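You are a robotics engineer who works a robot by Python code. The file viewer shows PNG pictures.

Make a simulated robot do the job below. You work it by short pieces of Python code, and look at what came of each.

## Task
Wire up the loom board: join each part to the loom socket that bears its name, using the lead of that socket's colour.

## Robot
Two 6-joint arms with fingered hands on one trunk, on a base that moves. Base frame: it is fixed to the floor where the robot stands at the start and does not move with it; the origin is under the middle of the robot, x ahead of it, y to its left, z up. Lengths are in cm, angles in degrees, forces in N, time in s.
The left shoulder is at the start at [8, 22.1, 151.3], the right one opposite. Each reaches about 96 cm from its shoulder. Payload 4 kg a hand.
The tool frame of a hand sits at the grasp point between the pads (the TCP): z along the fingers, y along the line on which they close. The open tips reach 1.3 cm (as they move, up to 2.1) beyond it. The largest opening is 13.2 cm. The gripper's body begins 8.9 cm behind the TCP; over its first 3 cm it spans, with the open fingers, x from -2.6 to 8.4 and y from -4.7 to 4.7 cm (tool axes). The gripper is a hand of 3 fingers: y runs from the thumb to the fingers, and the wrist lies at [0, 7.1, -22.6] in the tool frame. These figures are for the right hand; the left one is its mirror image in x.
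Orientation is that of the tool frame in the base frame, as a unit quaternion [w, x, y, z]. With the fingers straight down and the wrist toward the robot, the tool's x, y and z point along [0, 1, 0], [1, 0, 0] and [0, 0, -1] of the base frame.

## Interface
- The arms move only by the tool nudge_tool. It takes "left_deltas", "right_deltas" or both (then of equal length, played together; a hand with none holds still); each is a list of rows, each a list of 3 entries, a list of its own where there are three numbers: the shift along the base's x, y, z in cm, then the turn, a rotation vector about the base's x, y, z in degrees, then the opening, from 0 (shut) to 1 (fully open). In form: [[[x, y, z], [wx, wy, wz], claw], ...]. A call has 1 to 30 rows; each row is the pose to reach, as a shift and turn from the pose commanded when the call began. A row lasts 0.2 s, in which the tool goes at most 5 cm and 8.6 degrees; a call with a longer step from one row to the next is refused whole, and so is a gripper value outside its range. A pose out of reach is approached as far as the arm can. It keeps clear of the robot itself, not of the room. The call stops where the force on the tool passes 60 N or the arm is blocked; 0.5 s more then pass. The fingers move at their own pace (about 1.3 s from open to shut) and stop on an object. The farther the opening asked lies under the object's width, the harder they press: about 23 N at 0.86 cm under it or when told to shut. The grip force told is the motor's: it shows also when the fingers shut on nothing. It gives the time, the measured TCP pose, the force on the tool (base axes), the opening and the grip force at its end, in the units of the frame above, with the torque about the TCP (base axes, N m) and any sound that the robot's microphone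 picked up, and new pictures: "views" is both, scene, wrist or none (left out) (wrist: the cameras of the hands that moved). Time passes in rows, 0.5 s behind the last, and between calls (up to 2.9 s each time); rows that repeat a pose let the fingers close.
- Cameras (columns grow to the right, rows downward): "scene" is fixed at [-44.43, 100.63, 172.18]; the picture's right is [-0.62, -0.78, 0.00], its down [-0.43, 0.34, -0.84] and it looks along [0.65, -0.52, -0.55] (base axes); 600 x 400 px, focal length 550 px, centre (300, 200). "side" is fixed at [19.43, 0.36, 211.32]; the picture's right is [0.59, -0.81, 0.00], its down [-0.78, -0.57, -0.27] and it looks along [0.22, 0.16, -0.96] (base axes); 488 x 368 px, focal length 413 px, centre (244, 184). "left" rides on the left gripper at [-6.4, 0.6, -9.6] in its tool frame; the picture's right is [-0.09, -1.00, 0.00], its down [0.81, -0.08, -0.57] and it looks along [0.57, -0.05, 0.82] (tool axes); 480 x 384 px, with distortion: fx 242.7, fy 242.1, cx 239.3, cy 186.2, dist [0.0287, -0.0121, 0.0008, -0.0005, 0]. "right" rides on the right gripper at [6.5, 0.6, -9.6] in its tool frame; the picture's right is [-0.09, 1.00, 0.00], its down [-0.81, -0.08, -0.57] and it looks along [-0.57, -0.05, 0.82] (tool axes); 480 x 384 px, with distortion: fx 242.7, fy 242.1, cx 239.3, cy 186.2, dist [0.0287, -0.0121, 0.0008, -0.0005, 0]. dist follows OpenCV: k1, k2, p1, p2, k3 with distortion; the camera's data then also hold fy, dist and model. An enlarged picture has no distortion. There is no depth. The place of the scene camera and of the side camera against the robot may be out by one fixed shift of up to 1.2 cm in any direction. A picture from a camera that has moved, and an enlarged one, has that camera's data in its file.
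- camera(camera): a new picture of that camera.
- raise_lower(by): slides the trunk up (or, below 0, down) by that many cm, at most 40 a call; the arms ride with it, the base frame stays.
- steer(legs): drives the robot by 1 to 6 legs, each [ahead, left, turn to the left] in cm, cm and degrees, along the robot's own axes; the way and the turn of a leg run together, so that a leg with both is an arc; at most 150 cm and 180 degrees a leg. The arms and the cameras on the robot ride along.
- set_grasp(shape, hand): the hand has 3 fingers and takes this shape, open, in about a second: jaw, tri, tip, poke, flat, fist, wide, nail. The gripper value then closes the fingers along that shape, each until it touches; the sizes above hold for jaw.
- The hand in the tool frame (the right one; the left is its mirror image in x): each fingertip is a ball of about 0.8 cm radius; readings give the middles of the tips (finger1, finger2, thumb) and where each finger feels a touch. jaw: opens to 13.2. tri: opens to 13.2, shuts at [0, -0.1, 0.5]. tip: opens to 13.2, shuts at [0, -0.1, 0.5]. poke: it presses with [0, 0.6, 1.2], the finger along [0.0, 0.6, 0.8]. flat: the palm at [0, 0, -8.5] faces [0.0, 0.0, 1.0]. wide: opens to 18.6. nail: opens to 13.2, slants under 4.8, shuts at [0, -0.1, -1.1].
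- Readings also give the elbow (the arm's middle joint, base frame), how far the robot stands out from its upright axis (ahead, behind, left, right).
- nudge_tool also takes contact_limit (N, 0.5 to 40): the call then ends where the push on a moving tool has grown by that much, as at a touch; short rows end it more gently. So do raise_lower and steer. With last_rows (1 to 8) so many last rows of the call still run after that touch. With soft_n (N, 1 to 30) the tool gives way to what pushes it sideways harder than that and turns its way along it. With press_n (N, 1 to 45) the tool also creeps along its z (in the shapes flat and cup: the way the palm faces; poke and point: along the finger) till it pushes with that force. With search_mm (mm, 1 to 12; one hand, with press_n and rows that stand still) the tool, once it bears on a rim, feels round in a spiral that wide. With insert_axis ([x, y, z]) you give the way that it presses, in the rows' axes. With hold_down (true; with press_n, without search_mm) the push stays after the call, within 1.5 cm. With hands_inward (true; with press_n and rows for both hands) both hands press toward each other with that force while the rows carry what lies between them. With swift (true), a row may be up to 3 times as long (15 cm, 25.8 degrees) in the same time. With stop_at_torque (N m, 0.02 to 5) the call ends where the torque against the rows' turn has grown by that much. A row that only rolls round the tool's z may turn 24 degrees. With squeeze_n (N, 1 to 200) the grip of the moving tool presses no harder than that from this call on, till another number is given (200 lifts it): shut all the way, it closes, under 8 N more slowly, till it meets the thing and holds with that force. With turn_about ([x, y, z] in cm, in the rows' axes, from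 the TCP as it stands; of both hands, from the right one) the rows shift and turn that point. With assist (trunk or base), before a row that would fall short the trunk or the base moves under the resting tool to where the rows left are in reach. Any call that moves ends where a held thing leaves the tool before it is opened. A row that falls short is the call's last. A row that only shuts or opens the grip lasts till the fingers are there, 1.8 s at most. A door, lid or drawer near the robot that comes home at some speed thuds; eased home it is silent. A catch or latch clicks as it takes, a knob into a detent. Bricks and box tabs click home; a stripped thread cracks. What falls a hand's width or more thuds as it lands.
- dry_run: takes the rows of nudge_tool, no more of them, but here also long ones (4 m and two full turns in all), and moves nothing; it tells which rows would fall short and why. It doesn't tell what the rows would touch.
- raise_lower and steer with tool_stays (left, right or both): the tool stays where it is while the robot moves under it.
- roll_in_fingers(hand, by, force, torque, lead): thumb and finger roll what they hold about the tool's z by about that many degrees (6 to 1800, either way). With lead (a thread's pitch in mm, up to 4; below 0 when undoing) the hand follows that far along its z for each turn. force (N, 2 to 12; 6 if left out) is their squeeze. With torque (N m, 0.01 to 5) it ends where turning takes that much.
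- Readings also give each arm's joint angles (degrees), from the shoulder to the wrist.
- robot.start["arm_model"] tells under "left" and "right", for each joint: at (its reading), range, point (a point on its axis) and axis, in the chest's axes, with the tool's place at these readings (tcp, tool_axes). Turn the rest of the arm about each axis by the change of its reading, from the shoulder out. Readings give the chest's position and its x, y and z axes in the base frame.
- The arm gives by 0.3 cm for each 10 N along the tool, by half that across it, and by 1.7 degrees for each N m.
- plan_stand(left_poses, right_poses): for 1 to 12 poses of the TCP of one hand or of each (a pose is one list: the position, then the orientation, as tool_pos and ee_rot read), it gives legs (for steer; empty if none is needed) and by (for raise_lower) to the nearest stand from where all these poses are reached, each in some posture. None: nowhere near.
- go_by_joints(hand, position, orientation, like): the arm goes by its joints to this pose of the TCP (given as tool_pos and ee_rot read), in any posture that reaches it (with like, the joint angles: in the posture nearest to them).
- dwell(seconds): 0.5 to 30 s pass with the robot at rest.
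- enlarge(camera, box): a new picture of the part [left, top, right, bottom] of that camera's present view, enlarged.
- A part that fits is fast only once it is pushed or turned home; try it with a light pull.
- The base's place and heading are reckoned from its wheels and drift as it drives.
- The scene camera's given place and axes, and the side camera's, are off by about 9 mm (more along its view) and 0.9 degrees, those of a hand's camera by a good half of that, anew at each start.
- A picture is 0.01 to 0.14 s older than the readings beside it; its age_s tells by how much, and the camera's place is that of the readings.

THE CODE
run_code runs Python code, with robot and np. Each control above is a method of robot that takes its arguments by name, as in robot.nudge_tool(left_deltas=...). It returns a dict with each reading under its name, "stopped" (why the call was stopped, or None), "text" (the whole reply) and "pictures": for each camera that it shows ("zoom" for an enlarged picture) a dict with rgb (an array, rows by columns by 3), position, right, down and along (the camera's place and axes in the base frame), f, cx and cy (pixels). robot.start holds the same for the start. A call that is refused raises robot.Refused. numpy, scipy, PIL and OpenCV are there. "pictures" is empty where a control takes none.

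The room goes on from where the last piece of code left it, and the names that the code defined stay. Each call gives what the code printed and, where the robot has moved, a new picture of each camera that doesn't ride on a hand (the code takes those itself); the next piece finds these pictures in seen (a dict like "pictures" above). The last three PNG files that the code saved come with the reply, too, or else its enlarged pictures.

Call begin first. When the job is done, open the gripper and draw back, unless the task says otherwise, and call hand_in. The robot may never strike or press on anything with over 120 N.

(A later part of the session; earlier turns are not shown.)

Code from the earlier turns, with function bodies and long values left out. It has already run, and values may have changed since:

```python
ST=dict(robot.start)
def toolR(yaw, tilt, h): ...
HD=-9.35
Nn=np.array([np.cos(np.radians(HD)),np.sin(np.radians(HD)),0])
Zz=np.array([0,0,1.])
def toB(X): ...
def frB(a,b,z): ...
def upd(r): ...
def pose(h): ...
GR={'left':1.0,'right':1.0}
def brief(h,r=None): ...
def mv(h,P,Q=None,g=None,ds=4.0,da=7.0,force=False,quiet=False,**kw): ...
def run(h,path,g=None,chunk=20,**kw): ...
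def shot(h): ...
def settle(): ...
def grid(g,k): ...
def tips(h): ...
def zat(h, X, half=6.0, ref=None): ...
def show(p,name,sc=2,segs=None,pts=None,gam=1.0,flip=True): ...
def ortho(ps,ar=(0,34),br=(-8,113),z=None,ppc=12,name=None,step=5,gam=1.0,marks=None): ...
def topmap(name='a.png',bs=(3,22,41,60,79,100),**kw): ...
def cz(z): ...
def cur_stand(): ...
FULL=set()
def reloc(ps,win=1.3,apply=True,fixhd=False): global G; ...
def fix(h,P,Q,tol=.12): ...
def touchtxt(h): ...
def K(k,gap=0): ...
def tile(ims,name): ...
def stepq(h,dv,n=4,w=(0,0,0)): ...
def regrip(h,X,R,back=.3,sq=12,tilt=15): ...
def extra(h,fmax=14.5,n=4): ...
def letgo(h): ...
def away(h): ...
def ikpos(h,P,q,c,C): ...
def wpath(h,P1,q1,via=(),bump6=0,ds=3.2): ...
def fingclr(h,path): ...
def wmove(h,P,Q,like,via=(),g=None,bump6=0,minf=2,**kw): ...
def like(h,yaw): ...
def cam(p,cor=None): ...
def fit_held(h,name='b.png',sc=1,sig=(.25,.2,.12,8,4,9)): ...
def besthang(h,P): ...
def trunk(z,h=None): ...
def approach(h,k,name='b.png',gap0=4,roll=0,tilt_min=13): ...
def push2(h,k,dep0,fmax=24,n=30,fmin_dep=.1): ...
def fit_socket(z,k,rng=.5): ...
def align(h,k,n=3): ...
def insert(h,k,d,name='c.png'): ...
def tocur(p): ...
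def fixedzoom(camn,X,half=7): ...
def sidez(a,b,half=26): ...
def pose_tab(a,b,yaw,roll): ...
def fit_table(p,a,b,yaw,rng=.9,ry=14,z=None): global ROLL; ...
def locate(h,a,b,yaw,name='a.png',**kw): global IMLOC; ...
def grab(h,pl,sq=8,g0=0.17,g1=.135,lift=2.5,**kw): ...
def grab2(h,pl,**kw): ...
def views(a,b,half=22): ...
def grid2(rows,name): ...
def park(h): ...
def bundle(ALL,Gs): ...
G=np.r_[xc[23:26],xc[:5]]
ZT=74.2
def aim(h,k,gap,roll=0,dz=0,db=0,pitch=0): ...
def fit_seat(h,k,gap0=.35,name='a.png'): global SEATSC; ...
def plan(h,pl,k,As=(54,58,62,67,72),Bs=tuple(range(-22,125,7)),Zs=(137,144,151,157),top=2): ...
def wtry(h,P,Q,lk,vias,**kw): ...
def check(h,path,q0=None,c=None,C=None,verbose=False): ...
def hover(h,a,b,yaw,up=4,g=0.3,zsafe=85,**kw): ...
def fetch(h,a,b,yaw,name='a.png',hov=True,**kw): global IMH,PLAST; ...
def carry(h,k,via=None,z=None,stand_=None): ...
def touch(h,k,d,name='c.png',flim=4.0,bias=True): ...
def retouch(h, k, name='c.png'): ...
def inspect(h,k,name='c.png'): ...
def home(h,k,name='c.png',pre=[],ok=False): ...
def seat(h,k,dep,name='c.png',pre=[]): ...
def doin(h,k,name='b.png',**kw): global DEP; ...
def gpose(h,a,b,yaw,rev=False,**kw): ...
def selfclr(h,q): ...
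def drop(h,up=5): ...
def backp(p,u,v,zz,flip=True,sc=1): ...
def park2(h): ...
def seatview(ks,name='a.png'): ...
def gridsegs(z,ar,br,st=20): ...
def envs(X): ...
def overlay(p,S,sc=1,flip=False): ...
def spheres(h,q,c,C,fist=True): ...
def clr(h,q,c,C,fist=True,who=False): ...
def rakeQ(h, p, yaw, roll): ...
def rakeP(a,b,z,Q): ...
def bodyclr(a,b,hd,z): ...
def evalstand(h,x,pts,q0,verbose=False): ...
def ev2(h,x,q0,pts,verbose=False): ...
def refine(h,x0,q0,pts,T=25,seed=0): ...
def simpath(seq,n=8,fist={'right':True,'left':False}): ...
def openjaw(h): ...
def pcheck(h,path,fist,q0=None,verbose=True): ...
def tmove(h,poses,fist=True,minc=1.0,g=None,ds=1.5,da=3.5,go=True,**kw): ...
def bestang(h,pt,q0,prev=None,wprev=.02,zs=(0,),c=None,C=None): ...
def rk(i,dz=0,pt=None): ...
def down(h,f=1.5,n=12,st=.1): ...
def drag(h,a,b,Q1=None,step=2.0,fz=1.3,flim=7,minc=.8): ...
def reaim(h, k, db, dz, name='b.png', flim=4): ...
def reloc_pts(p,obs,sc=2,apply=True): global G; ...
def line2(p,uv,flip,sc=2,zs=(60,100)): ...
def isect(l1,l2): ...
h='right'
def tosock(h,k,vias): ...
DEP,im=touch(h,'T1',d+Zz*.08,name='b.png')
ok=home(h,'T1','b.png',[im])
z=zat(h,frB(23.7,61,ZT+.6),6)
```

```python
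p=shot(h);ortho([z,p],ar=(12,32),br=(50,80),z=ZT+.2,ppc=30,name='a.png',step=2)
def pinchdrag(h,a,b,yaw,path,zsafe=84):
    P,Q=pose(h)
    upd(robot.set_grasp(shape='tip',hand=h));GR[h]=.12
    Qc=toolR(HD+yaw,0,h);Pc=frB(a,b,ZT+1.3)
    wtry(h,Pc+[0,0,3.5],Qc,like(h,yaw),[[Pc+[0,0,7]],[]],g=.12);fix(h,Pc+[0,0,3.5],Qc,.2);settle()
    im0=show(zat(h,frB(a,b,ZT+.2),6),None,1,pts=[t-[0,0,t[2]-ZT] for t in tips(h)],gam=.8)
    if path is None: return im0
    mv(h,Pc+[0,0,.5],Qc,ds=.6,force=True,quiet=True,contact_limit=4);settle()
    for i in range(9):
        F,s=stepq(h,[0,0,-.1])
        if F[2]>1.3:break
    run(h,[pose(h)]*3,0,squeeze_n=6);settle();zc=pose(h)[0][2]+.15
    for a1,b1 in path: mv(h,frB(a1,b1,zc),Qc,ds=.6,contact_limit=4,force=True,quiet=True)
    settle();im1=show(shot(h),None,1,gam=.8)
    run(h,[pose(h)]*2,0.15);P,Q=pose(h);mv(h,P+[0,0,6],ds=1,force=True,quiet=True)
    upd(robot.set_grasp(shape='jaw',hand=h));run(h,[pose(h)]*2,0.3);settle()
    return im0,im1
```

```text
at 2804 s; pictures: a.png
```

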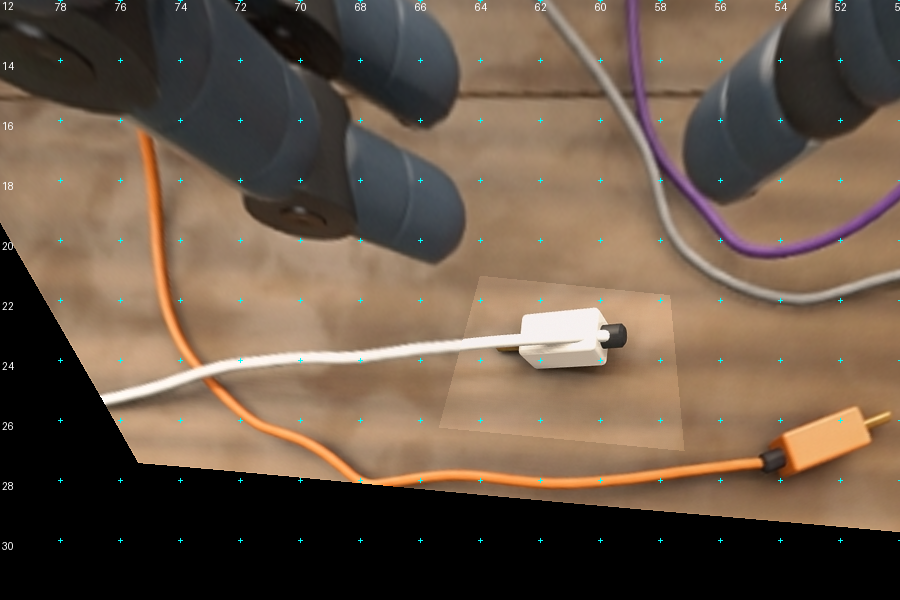

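```python
ims=pinchdrag(h,23.9,66.3,-84,[(19,66.5),(17.8,72)])
mv(h,frB(22,63,84),toolR(HD,10,h),force=False);settle()
z=zat(h,frB(21,63,ZT+.6),8);p=shot(h);tile(list(ims),'b.png');ortho([z,p],ar=(10,32),br=(50,80),z=ZT+.7,ppc=30,name='a.png',step=2);
```

```text
!! right hand out of reach, approached as far as the arm can: row 6 (row 6: joint 5 at its end (1 is at the shoulder); short by 0.4 cm and 0.0 degrees)
check right: err 0.00 margin 1 jump 7 arm 3.4 body 9.0 self 6.3 q [ 18. -10.   0.  94. -38. -66. -95.]
right P [40.8  39.41 84.13] B [22.1  63.04 84.13] F [0.1, 1.4, -1.0] w 4.07 gf 0.1 stop None
at 2837 s; pictures: scene, side, b.png, a.png
```

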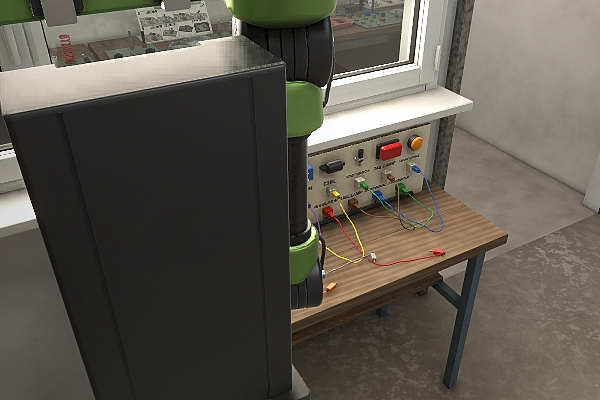

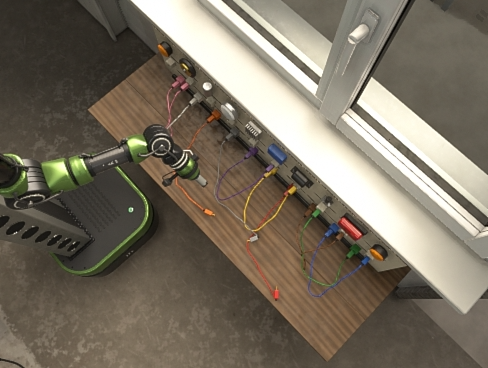

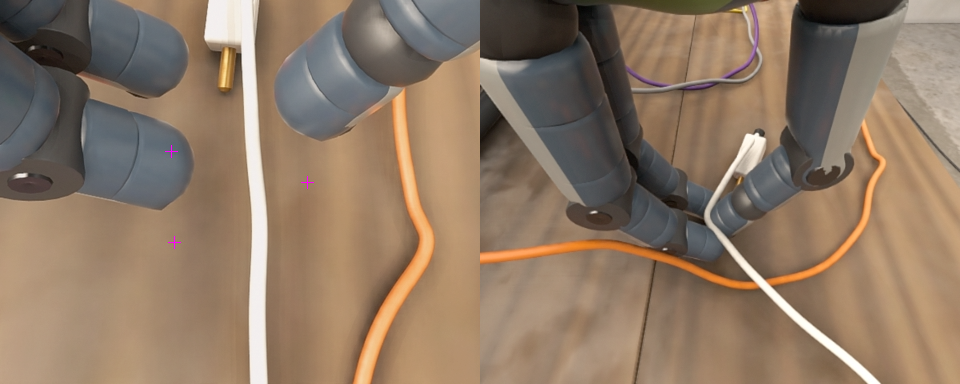

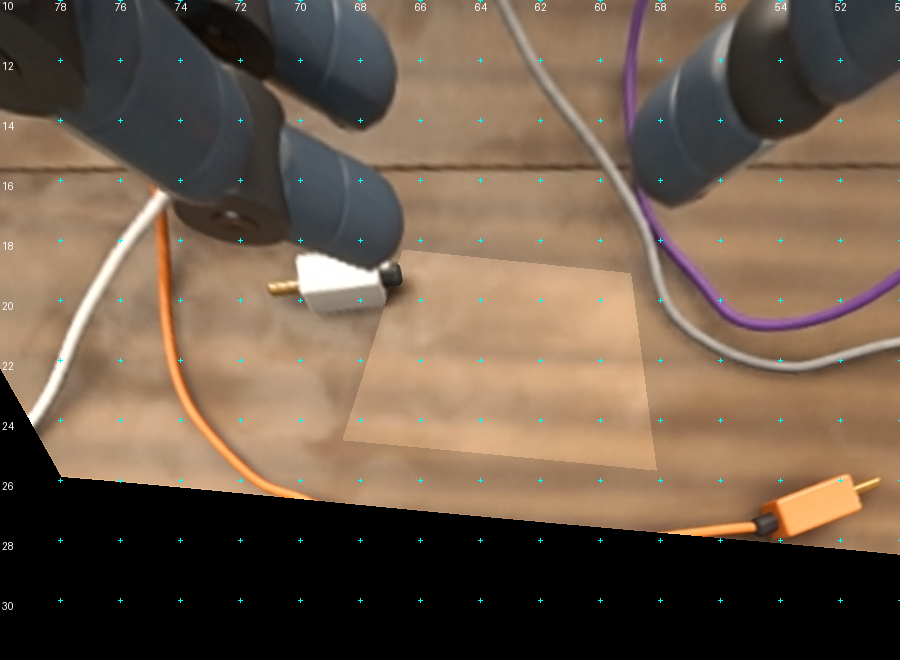

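```python
mv(h,frB(16.5,69,84),toolR(HD,10,h));settle()
z=zat(h,frB(18,70,ZT+.6),7);p=shot(h);show(z,'b.png',2,gam=1.2);ortho([z,p],ar=(6,32),br=(58,92),z=ZT+.7,ppc=30,name='a.png',step=2);
```

```text
right P [46.86 44.75 83.91] B [16.46 68.82 83.91] F [0.0, -0.6, -0.3] w 4.07 gf 0.0 stop None
at 2838 s; pictures: scene, side, b.png, a.png
```

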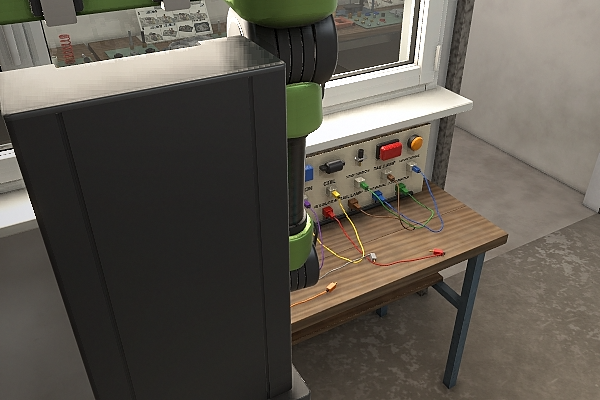

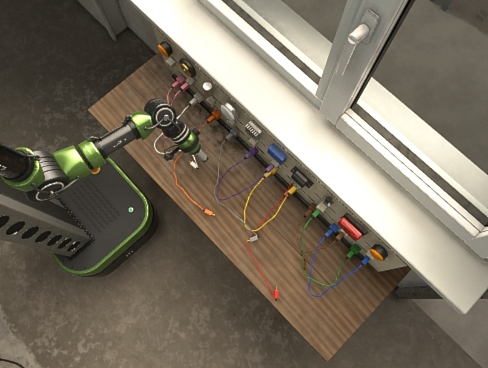

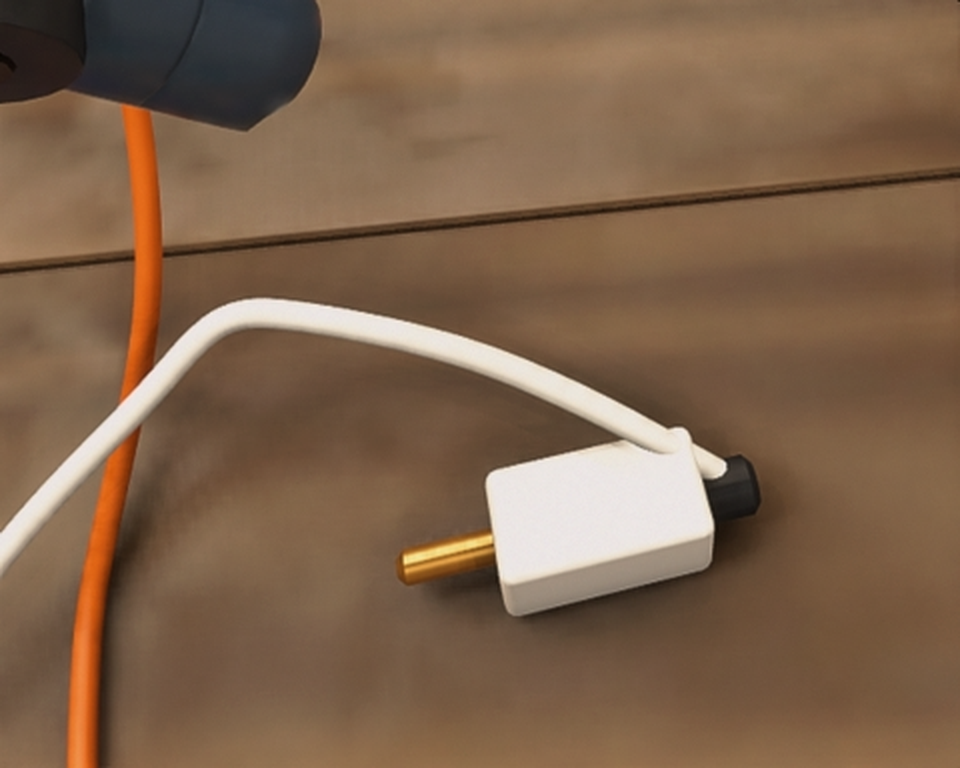

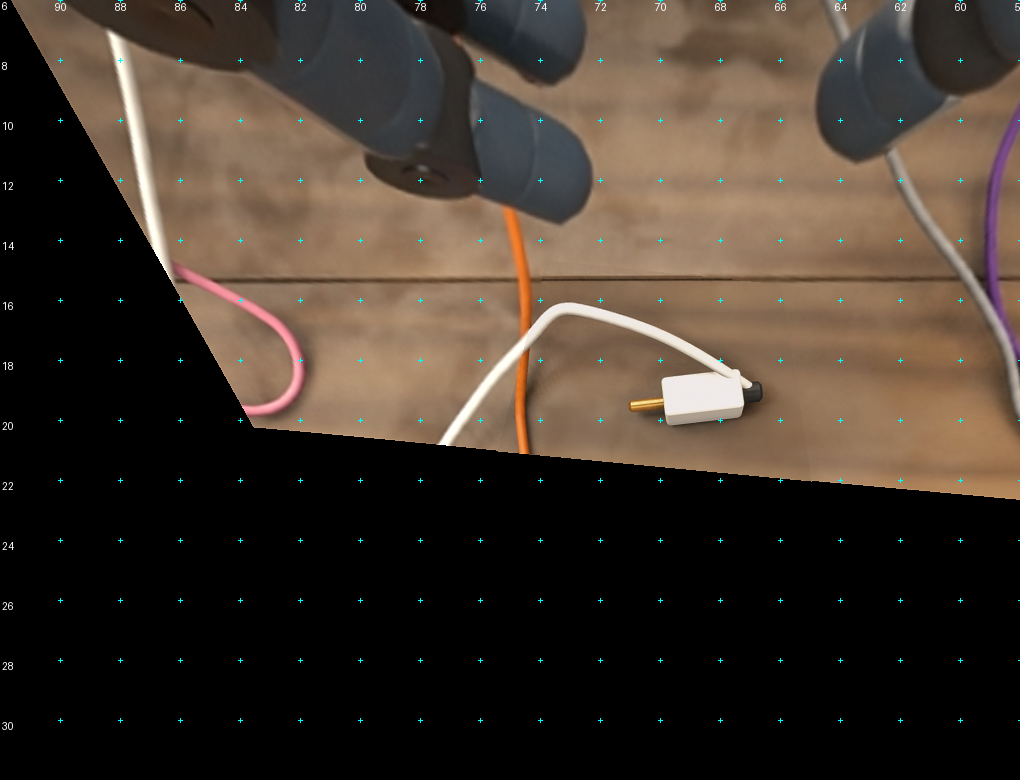

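```python
mv(h,frB(21,71,87),toolR(HD,0,h),g=1,quiet=True);settle()
upd(robot.set_grasp(shape='fist',hand=h));upd(robot.dwell(seconds=1));print(ST[h+'_fingertips'])
Qf=rakeQ(h,72,0,0);TH2=np.array(ST[h+'_fingertips'][2])
def tp(a,b,z): return frB(a,b,z)-Qf@TH2
tmove(h,[(tp(18.1,71.0,78),Qf)]);fix(h,tp(18.1,71.0,78),Qf,.15)
im0=show(zat(h,frB(18.5,70,ZT+.6),6),None,1,pts=[frB(*toB(tips(h)[2])[:2],ZT+.7)])
tmove(h,[(tp(18.1,71.0,75.3),Qf)],ds=.5,contact_limit=3);print(toB(tips(h)[2]))
im1=show(zat(h,frB(18.5,70,ZT+.6),6),None,1);tile([im0,im1],'a.png')
```

```text
[[1.16, -3.45, -7.71], [-1.22, -3.42, -7.58], [0.04, 0.41, 0.54]]
clr (6.4, 28, 'table') margin 28 j5 84 self 9.1 err 0.00 jump 7 [ -7.   5.   0.  63. -58. -84. -68.]
right P [45.48 46.45 78.58] B [17.97 70.41 78.58] F [0.4, -0.1, 0.4] w 0.01 gf 0.1 stop None
clr (3.7, 24, 'table') margin 31 j5 81 self 14.3 err 0.02 jump 2 [ -7.   8.   0.  54. -59. -81. -63.]
right P [45.41 46.98 75.83] B [18.08 70.93 75.83] F [-0.1, 0.8, 0.5] w 0.01 gf 0.0 stop None
[18.11 71.16 75.19]
at 2848 s; pictures: scene, side, a.png
```

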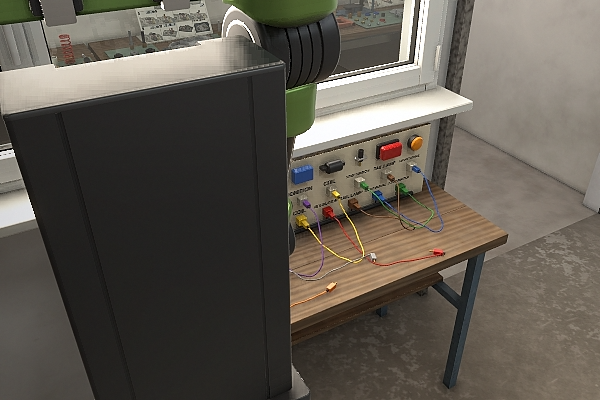

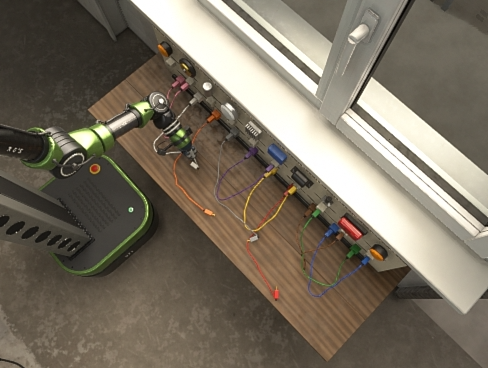

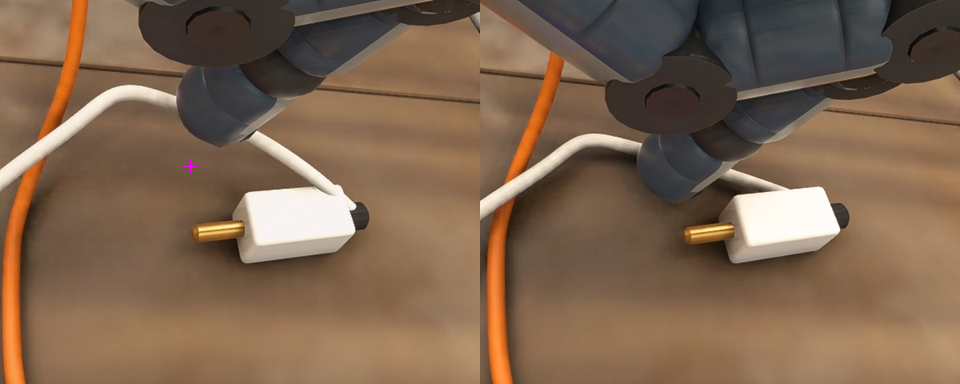

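```python
ims=[]
for seg in([(18.7,70.1),(20.0,69.9),(21.1,69.2)],[(21.9,68.0),(22.2,66.7),(22.0,65.4)]):
    tmove(h,[(tp(a,b,75.15),Qf) for a,b in seg],ds=.35,contact_limit=3)
    ims.append(show(zat(h,frB(20,68,ZT+.6),6),None,1))
P,Q=pose(h);tmove(h,[(P+[0,0,5],Q)]);ims.append(show(zat(h,frB(20,67,ZT+.6),6),None,1));tile(ims,'a.png')
```

```text
clr (3.5, 24, 'table') margin 34 j5 80 self 12.7 err 0.00 jump 1 [ -5.   3.   0.  61. -59. -80. -65.]
right P [42.28 45.13 75.93] B [21.06 68.85 75.93] F [0.2, -0.1, -0.1] w 0.01 gf 0.0 stop None
clr (3.5, 24, 'table') margin 36 j5 75 self 11.9 err 0.00 jump 1 [  1.   1.   0.  63. -61. -75. -68.]
right P [40.96 41.55 75.82] B [22.11 65.19 75.82] F [-0.4, 0.3, -0.1] w 0.01 gf 0.0 stop None
clr (4.8, 24, 'table') margin 35 j5 76 self 9.8 err 0.00 jump 4 [  1.  -3.   0.  77. -60. -80. -77.]
right P [41.01 41.6  80.7 ] B [22.06 65.24 80.7 ] F [-0.3, 0.4, -0.6] w 0.01 gf 0.1 stop None
at 2857 s; pictures: scene, side, a.png
```

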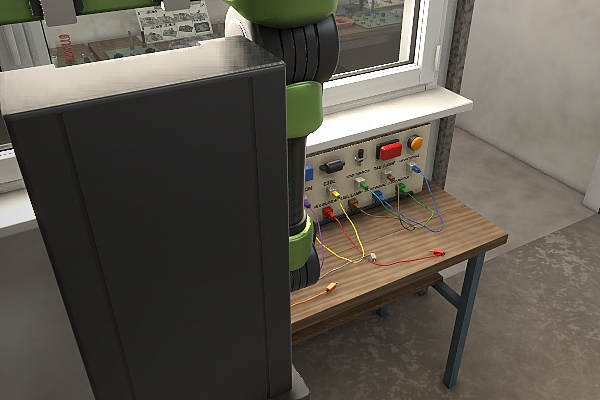

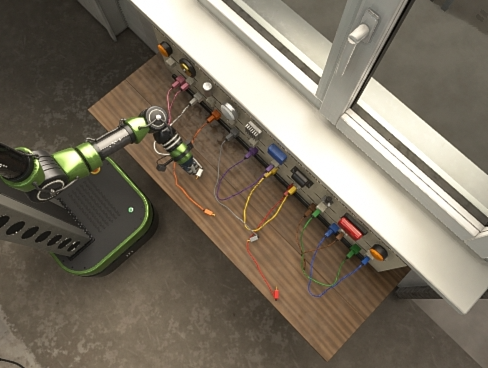

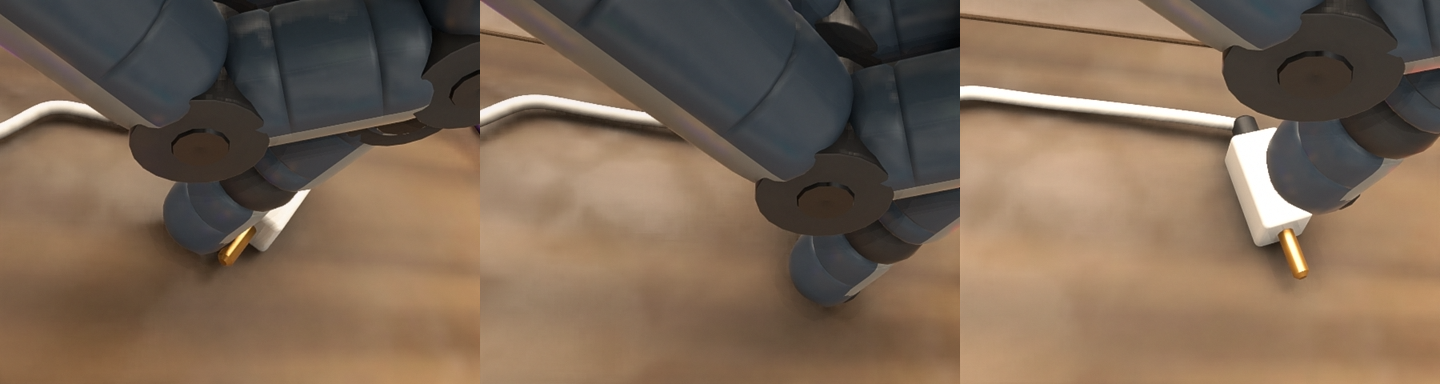

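```python
z=zat(h,frB(20,67,ZT+.6),6);c1=backp(z,307,175,ZT+1.1);c2=backp(z,341,274,ZT+.62);YW=np.degrees(np.arctan2(c2[1]-c1[1],-(c2[0]-c1[0])));print(c1,c2,YW);C1=c1
mv(h,frB(21,68,88),toolR(HD,10,h),quiet=True)
upd(robot.set_grasp(shape='poke',hand=h));print(openjaw(h))
k='T1';wtry(h,frB(12,K(k)[1],92),toolR(HD,20,h),like(h,0),[[frB(18,80,93)],[]],g=.3);settle()
X,R,gp,im0=inspect(h,k,None)
X=X.copy();X[2]=grid(G,k)[2]-R[2,0]*1.6+.05
regrip(h,X,R,back=.75,tilt=19)
im1=show(zat(h,grid(G,k)-Nn*1,3),None,1,gam=.7);tile([im0,im1],'a.png')
```

```text
[19.7  65.41 75.3 ] [21.98 64.54 74.82] -158.92883336950865
None [[1.2, 7.4, 0.6], [-1.28, 7.38, 0.57], [0.03, -7.43, 0.54]]
True
seat T1: gap 0.20 roll -7 pitch -1.5 yaw -1.2 shift -0.03 -0.08 scores [0.48 0.32]
regrip err [ 0.13  0.15 -0.11] F [-1.58, -0.41, 0.09] w 0.56
['right_fingertips: [[1.11, 0.94, 0.47], [-1.14, 1.17, 0.65], [0.01, -1.13, 0.37]]', 'right_touch: [[0.85, 0.59, 0.49], [-1.07, 0.74, 0.56], [0.06, -0.61, 0.41]]']
at 2873 s; pictures: scene, side, a.png
```

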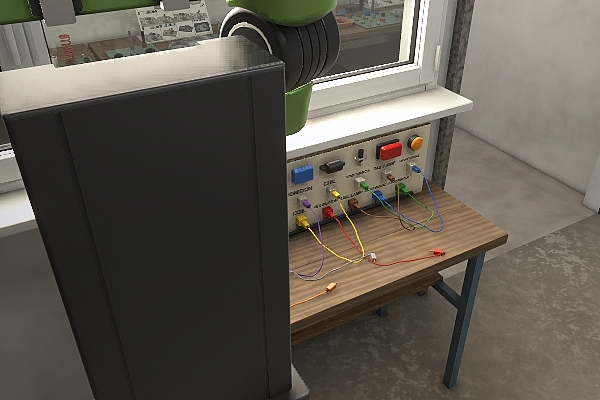

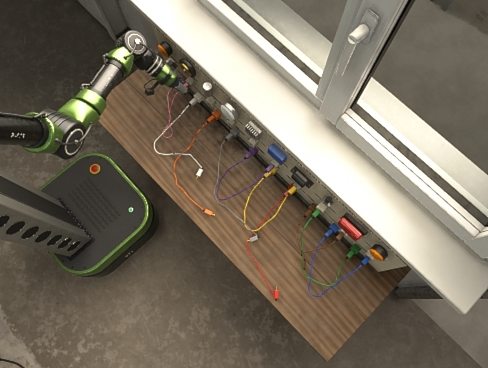

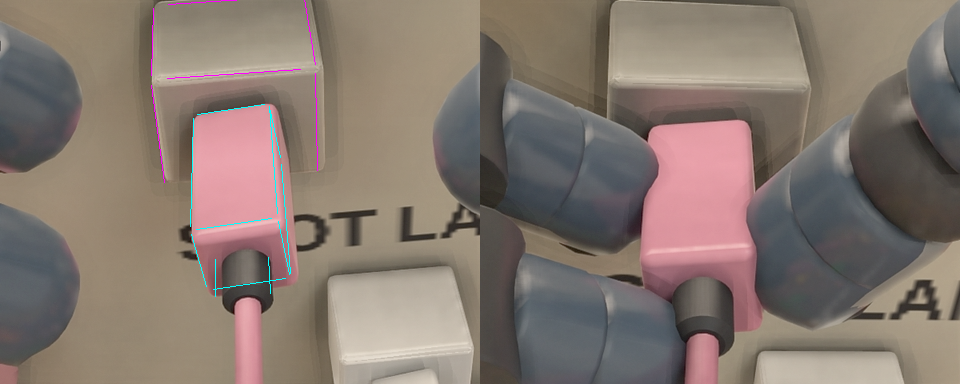

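```python
extra(h,fmax=12,n=9);letgo(h);X,R,gp,im=inspect(h,'T1',None);away(h)
im.save('b.png')
hover(h,C1[0],C1[1],YW);pl=locate(h,C1[0],C1[1],YW,name='c.png',rng=1.1,ry=18);print(pl,ST[h+'_joint angles'])
seatview(['T1','B0','T5'])
```

```text
extra 0.03:4 0.05:8 0.06:9 0.23:10 0.25:14
seat T1: gap 0.36 roll -14 pitch 1.1 yaw -1.7 shift -0.03 0.20 scores [0.57 0.24]
plug a 19.56 b 65.23 yaw -160.0 roll 0 score 0.59
(np.float64(19.55766468189802), np.float64(65.23054232690917), np.float64(-160.02254061483384)) [23.8, 12.9, 0.0, 61.8, 19.6, -104.4, 47.6]
at 2893 s; pictures: scene, side, b.png, c.png, a.png
```

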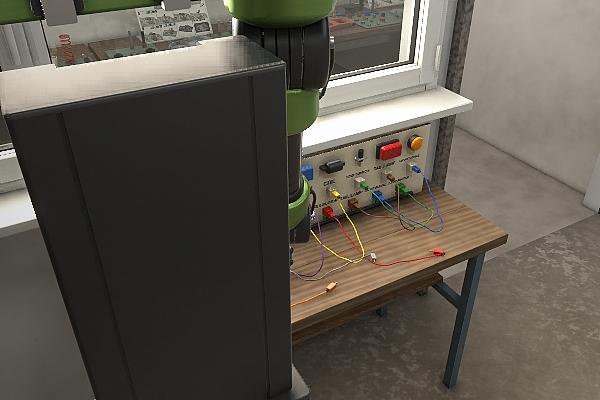

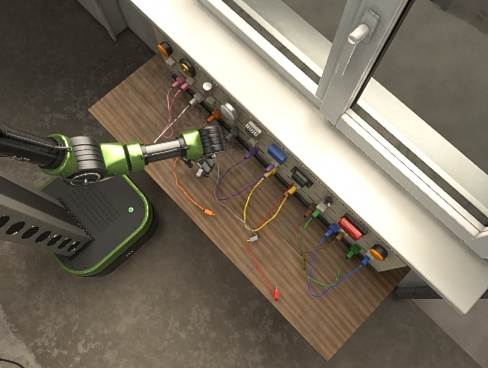

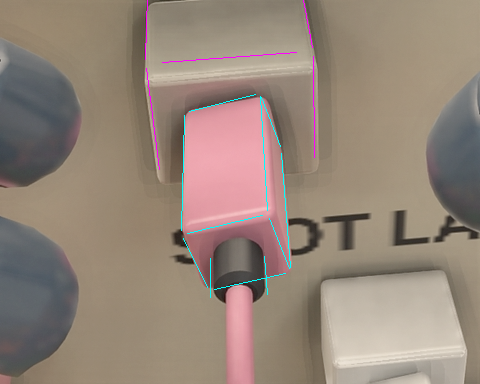

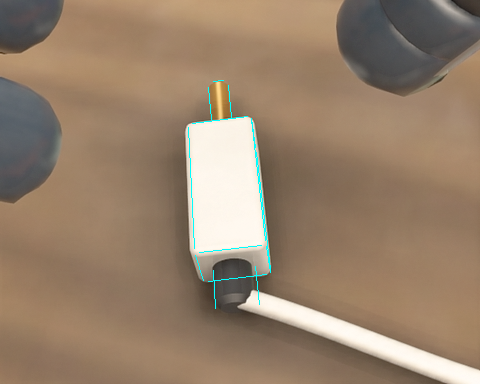

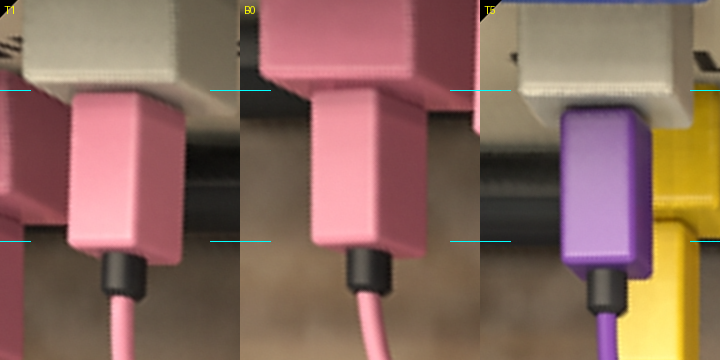

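```python
ok=fetch(h,*pl,hov=False,back=.12,tilt=10)
if ok:
    tosock(h,'T3',[[frB(21,66,86),frB(20,67,88)],[frB(22,66,84)],[]])
```

```text
plug a 19.54 b 65.19 yaw -161.2 roll -0 score 0.60
plug a 19.69 b 65.10 yaw -160.0 roll 0 score 0.60
tips over table [0.86 1.34 0.95] err(tool) [ 0.1  -0.14 -0.04] F [-0.11  0.71  3.4 ]
F [0.79, 0.46, 1.73] w 1.02
w 1.03 gf 8.0
['right_fingertips: [[1.22, 1.16, 0.57], [-1.23, 1.13, 0.45], [0.09, -1.35, 0.24]]', 'right_touch: [[1.03, 0.6, 0.43], [-1.14, 0.55, 0.62], [0.01, -0.72, 0.33]]']
held fit [-0.09 -0.19  0.02  0.02  0.9   0.54] score 0.48 in tool [-0.01 -0.13  0.81] axis [-0.98  0.01  0.19]
GOOD
reloc [ 0.    0.15 -0.06  0.  ] {'T3': 0.0}
at 2913 s; pictures: scene, side, a.png, c.png
```

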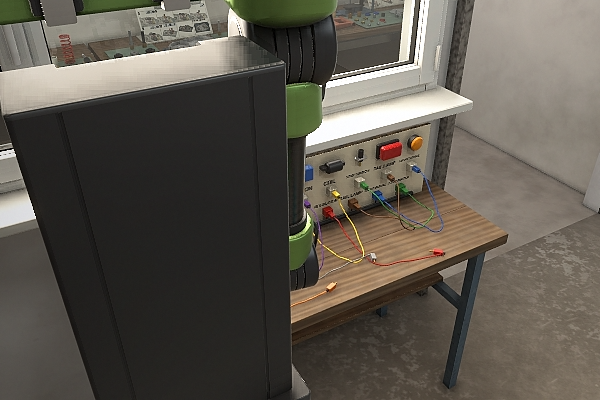

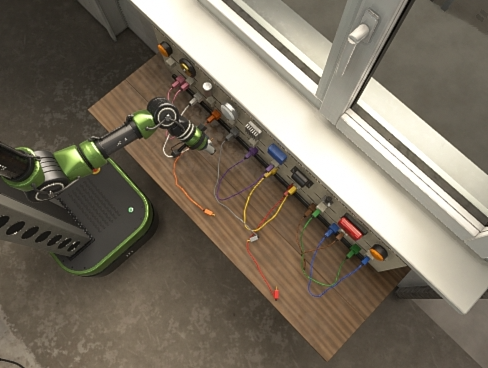

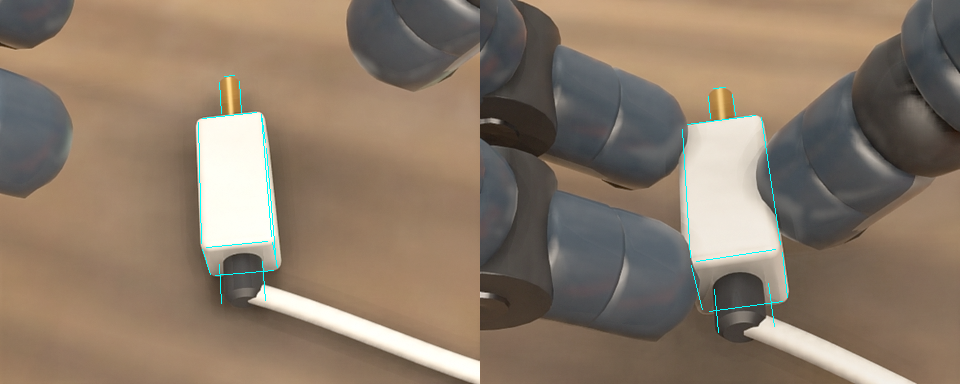

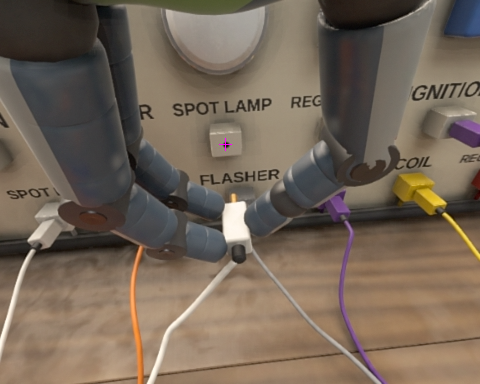

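```python
d=approach(h,'T3',name='a.png',tilt_min=15);DEP,im=touch(h,'T3',d+Zz*.08,name='b.png');print(DEP,ST[h+'_wrist_torque']);touchtxt(h)
```

```text
held fit [-0.03  0.01  0.01  0.5   1.43 -0.18] score 0.49 in tool [ 0.01 -0.12  0.79] axis [-0.98  0.    0.21]
meas: gap 1.01 db 0.17 dz -0.12 yaw 0.1 pitch 1.5 | plug 0.43 ring 0.98 shift 0.02 -0.03
meas: gap 0.59 db 0.03 dz -0.10 yaw 0.0 pitch 2.7 | plug 0.45 ring 0.98 shift 0.00 -0.01
meas: gap 0.53 db -0.09 dz 0.08 yaw 0.0 pitch 1.6 | plug 0.44 ring 0.98 shift 0.04 -0.04
meas: gap 0.78 db -0.02 dz -0.08 yaw -0.1 pitch 1.1 | plug 0.44 ring 0.98 shift 0.09 -0.01
tilt 14.9 q [6.5, 8.5, 0.0, 78.5, -40.1, -71.6, -83.6]
touch -0.15:-0.1 -0.09:0.4 -0.05:1.3 0.07:2.9 0.12:4.2 []
0.12101298928983706 [0.01, 0.04, 0.02]
['right_fingertips: [[1.23, 1.16, 0.57], [-1.27, 1.23, 0.61], [-0.03, -1.3, 0.35]]', 'right_touch: [[1.09, 0.58, 0.51], [-1.11, 0.61, 0.58], [0.06, -0.69, 0.37]]']
at 2928 s; pictures: scene, side, a.png, b.png
```

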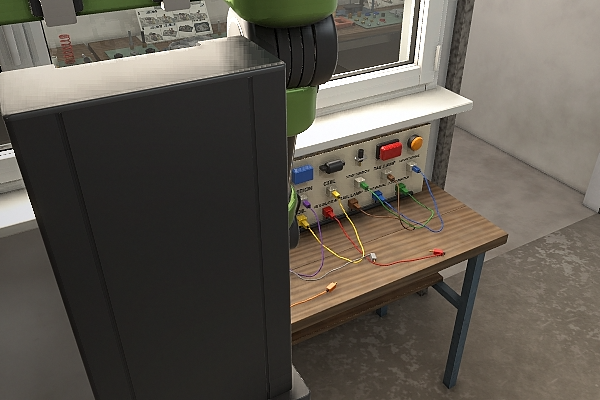

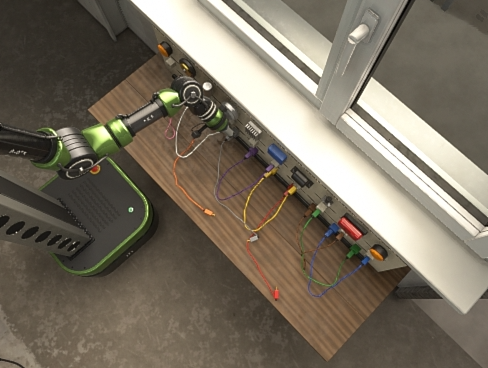

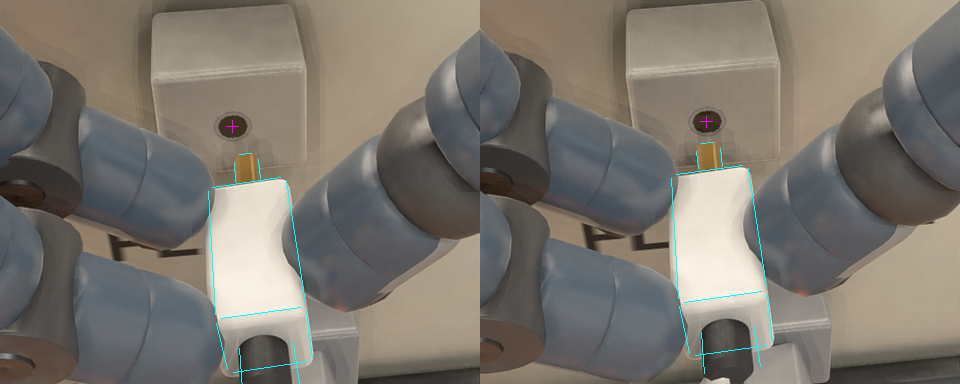

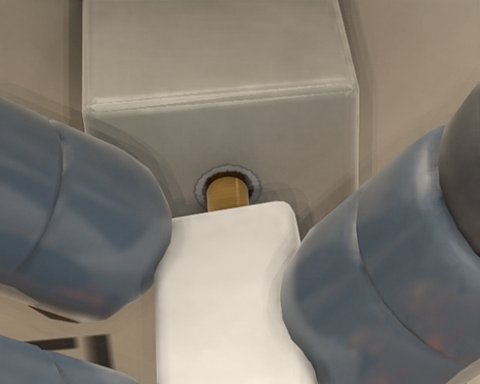

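```python
ok=seat(h,'T3',.3,name='b.png',pre=[im]);print(ok,FULL)
if ok:
    park2(h);topmap(bs=(22,41,60,79,100))
```

```text
T3 0.45:4 0.50:7 0.65:9 0.68:10 0.71:11 0.73:14 Flat -1.0 2.0 T [-0.01  0.12  0.07] NO SNAP
held fit [ 0.15  0.07 -0.04 -2.84 10.43 -1.66] score 0.29 in tool [-0.08 -0.05  0.79] axis [-0.91 -0.04  0.41]
seat T3: gap 0.79 roll -13 pitch -1.7 yaw 0.7 shift -0.01 -0.16 scores [0.44 0.34]
regrip err [-0.24  0.08 -0.14] F [0.15, 0.77, -0.05] w 0.91
['right_fingertips: [[1.21, 1.28, 0.55], [-1.18, 1.15, 0.55], [0.03, -1.29, 0.35]]', 'right_touch: [[0.89, 0.74, 0.62], [-1.14, 0.63, 0.6], [0.04, -0.6, 0.27]]']
T3 0.46:2 0.39:4 0.41:7 0.41:10 0.44:11 0.73:11 0.74:13 0.75:16 0.76:18 Flat 1.1 0.2 T [-0.01  0.18  0.13] NO SNAP
seat T3: gap 0.38 roll -17 pitch -0.9 yaw -0.9 shift 0.02 0.05 scores [0.48 0.27]
regrip err [ 0.14 -0.07  0.  ] F [-0.05, -0.05, -0.16] w 0.75
['right_fingertips: [[1.28, 1.05, 0.62], [-1.18, 1.28, 0.6], [0.02, -1.26, 0.35]]', 'right_touch: [[0.92, 0.63, 0.53], [-1.11, 0.69, 0.52], [-0.01, -0.61, 0.42]]']
T3 0.92:4 0.93:6 0.97:8 1.05:8['heard: snap'] Flat 0.9 0.0 T [0.02 0.04 0.01] SNAP
extra 0.02:10 0.04:13
seat T3: gap 0.37 roll -17 pitch -0.3 yaw -1.6 shift 0.04 0.21 scores [0.53 0.2 ]
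True {'B5', 'T8', 'T6', 'B7', 'B2', 'B1', 'B4', 'B3', 'B8', 'B0', 'T9', 'B6', 'B9', 'T7', 'T5', 'T3', 'T1'}
at 2983 s; pictures: scene, side, b.png, a.png
```

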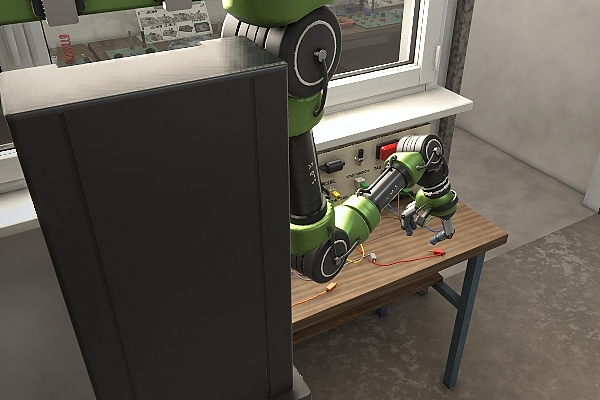

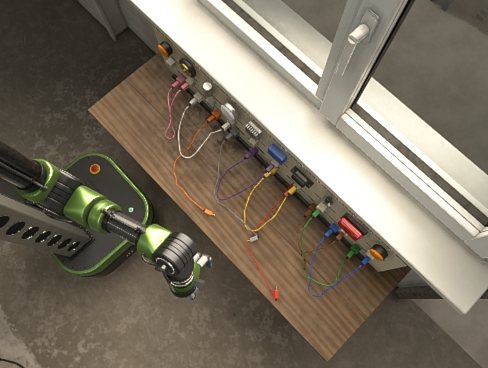

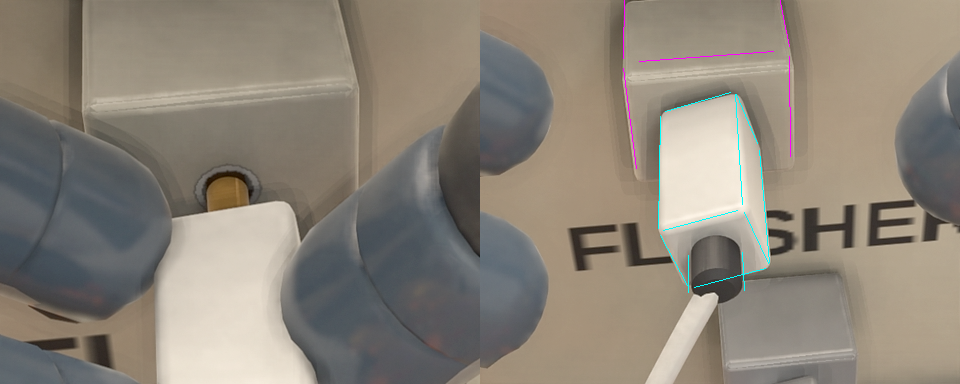

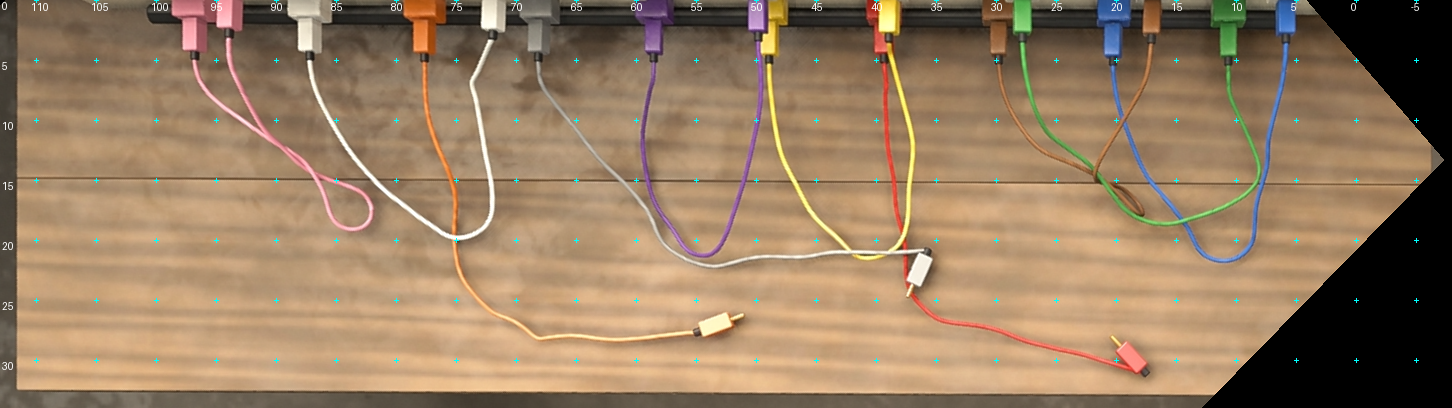

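```python
seatview(['T3','T1','T5'])
o=plan('right',(27,52.8,-70),'T0',top=3)
o=plan('right',(22.5,36,-202),'T2',top=3)
o=plan('right',(30,18.5,42),'T4',top=3)
print(np.round(cur_stand(),1))
```

```text
right T0 (17, (63, 102, 0, 151), [35.0, 7.0, 0.0, 62.0, -32.0, -86.0, -45.0], [-28.0, 24.0, 0.0, 57.0, -40.0, -92.0, -54.0])
right T0 (24, (63, 102, 0, 157), [35.0, 16.0, 0.0, 37.0, -34.0, -73.0, -36.0], [-28.0, 30.0, 0.0, 36.0, -41.0, -81.0, -44.0])
right T0 (17, (62, 104, 0, 151), [38.0, 8.0, 0.0, 61.0, -33.0, -85.0, -47.0], [-27.0, 20.0, 0.0, 63.0, -41.0, -92.0, -57.0])
right T2 (15, (67, 90, 0, 144), [45.0, 32.0, 0.0, 37.0, 29.0, -91.0, 65.0], [-19.0, 22.0, 0.0, 71.0, -42.0, -95.0, -70.0])
right T2 (17, (62, 83, 0, 151), [43.0, 20.0, 0.0, 44.0, 30.0, -85.0, 64.0], [-28.0, 21.0, 0.0, 61.0, -40.0, -93.0, -55.0])
right T2 (16, (72, 83, 0, 144), [36.0, 30.0, 0.0, 41.0, 32.0, -88.0, 73.0], [-23.0, 37.0, 0.0, 46.0, -41.0, -91.0, -60.0])
right T4 (9, (72, 62, 0, 144), [35.0, -4.0, 0.0, 87.0, -2.0, -48.0, -163.0], [-24.0, 39.0, 0.0, 44.0, -41.0, -91.0, -59.0])
right T4 (8, (72, 62, 0, 137), [35.0, -5.0, 0.0, 100.0, -2.0, -59.0, -163.0], [-24.0, 37.0, 0.0, 59.0, -42.0, -101.0, -67.0])
right T4 (6, (72, 55, 0, 137), [24.0, -10.0, 0.0, 105.0, -9.0, -60.0, -151.0], [-30.0, 44.0, 0.0, 46.0, -41.0, -100.0, -59.0])
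[ 62.8 102.3  -0.8 151. ]
at 2983 s; pictures: a.png
```

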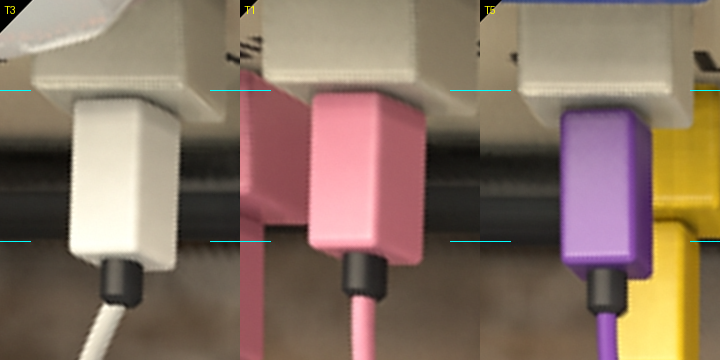

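```python
trunk(153)
ok=fetch(h,27.2,52.8,-70,back=.12,tilt=10);print(ST[h+'_joint angles'])
```

```text
plug a 26.85 b 52.77 yaw -68.7 roll 0 score 0.75
plug a 27.08 b 52.97 yaw -68.9 roll 0 score 0.79
tips over table [0.99 1.33 0.96] err(tool) [ 0.06  0.15 -0.06] F [-0.84  0.19  3.51]
F [0.6, 0.08, 1.75] w 1.07
w 1.06 gf 5.9
['right_fingertips: [[1.17, 1.28, 0.46], [-1.18, 1.33, 0.44], [0.09, -1.4, 0.45]]', 'right_touch: [[1.05, 0.74, 0.41], [-1.08, 0.57, 0.59], [-0.04, -0.73, 0.55]]']
held fit [ 0.03  0.02  0.05  1.53  1.1  -2.07] score 0.75 in tool [-0.06 -0.04  0.8 ] axis [-0.98 -0.04  0.19]
GOOD
[33.6, 5.6, 0.0, 63.3, -33.4, -84.8, -43.7]
at 2998 s; pictures: scene, side, a.png
```

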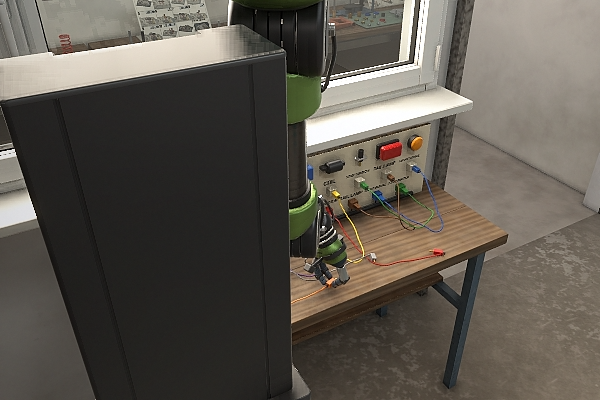

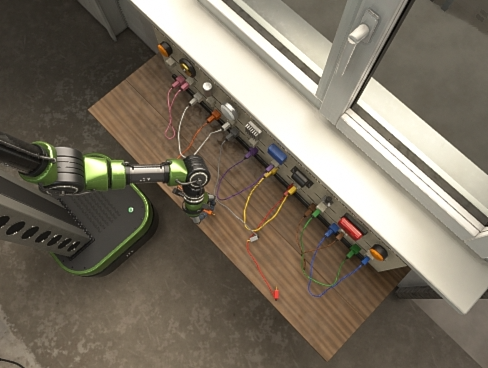

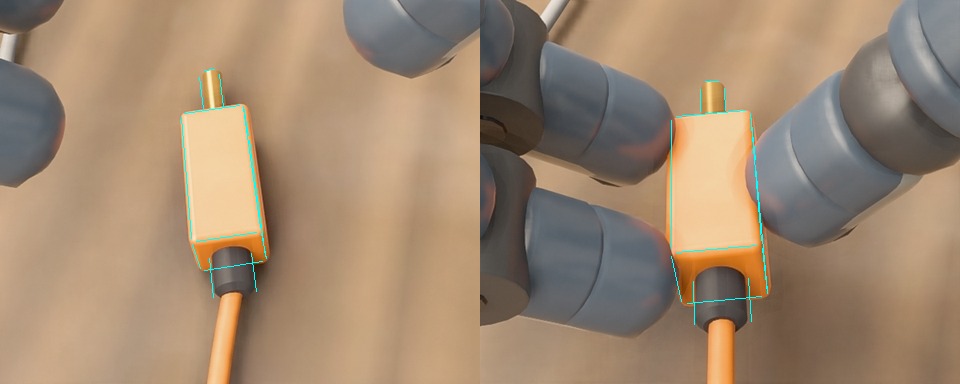

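```python
P,Q=pose(h);mv(h,P+[0,0,3],Q,force=True,quiet=True)
wtry(h,frB(14,K('T0')[1],87.5),toolR(HD,18,h),like(h,0),[[frB(25,62,85),frB(22,80,88),frB(17,93,89)],[frB(22,62,84),frB(19,80,87)]],ds=1.2,contact_limit=3);settle();brief(h)
p=shot(h);reloc([p],win=1.1,fixhd=True);show(p,'c.png',1,gam=.8,pts=[grid(G,'T0')])
topmap(bs=(60,79,100))
```

```text
right P [51.81 73.16 87.35] B [13.82 97.57 87.35] F [0.2, 0.8, -1.2] w 1.0 gf 5.5 stop None
reloc [ 0.   -0.22  0.09  0.04] {'T0': 0.2, 'T2': 0.5}
at 3020 s; pictures: scene, side, c.png, a.png
```

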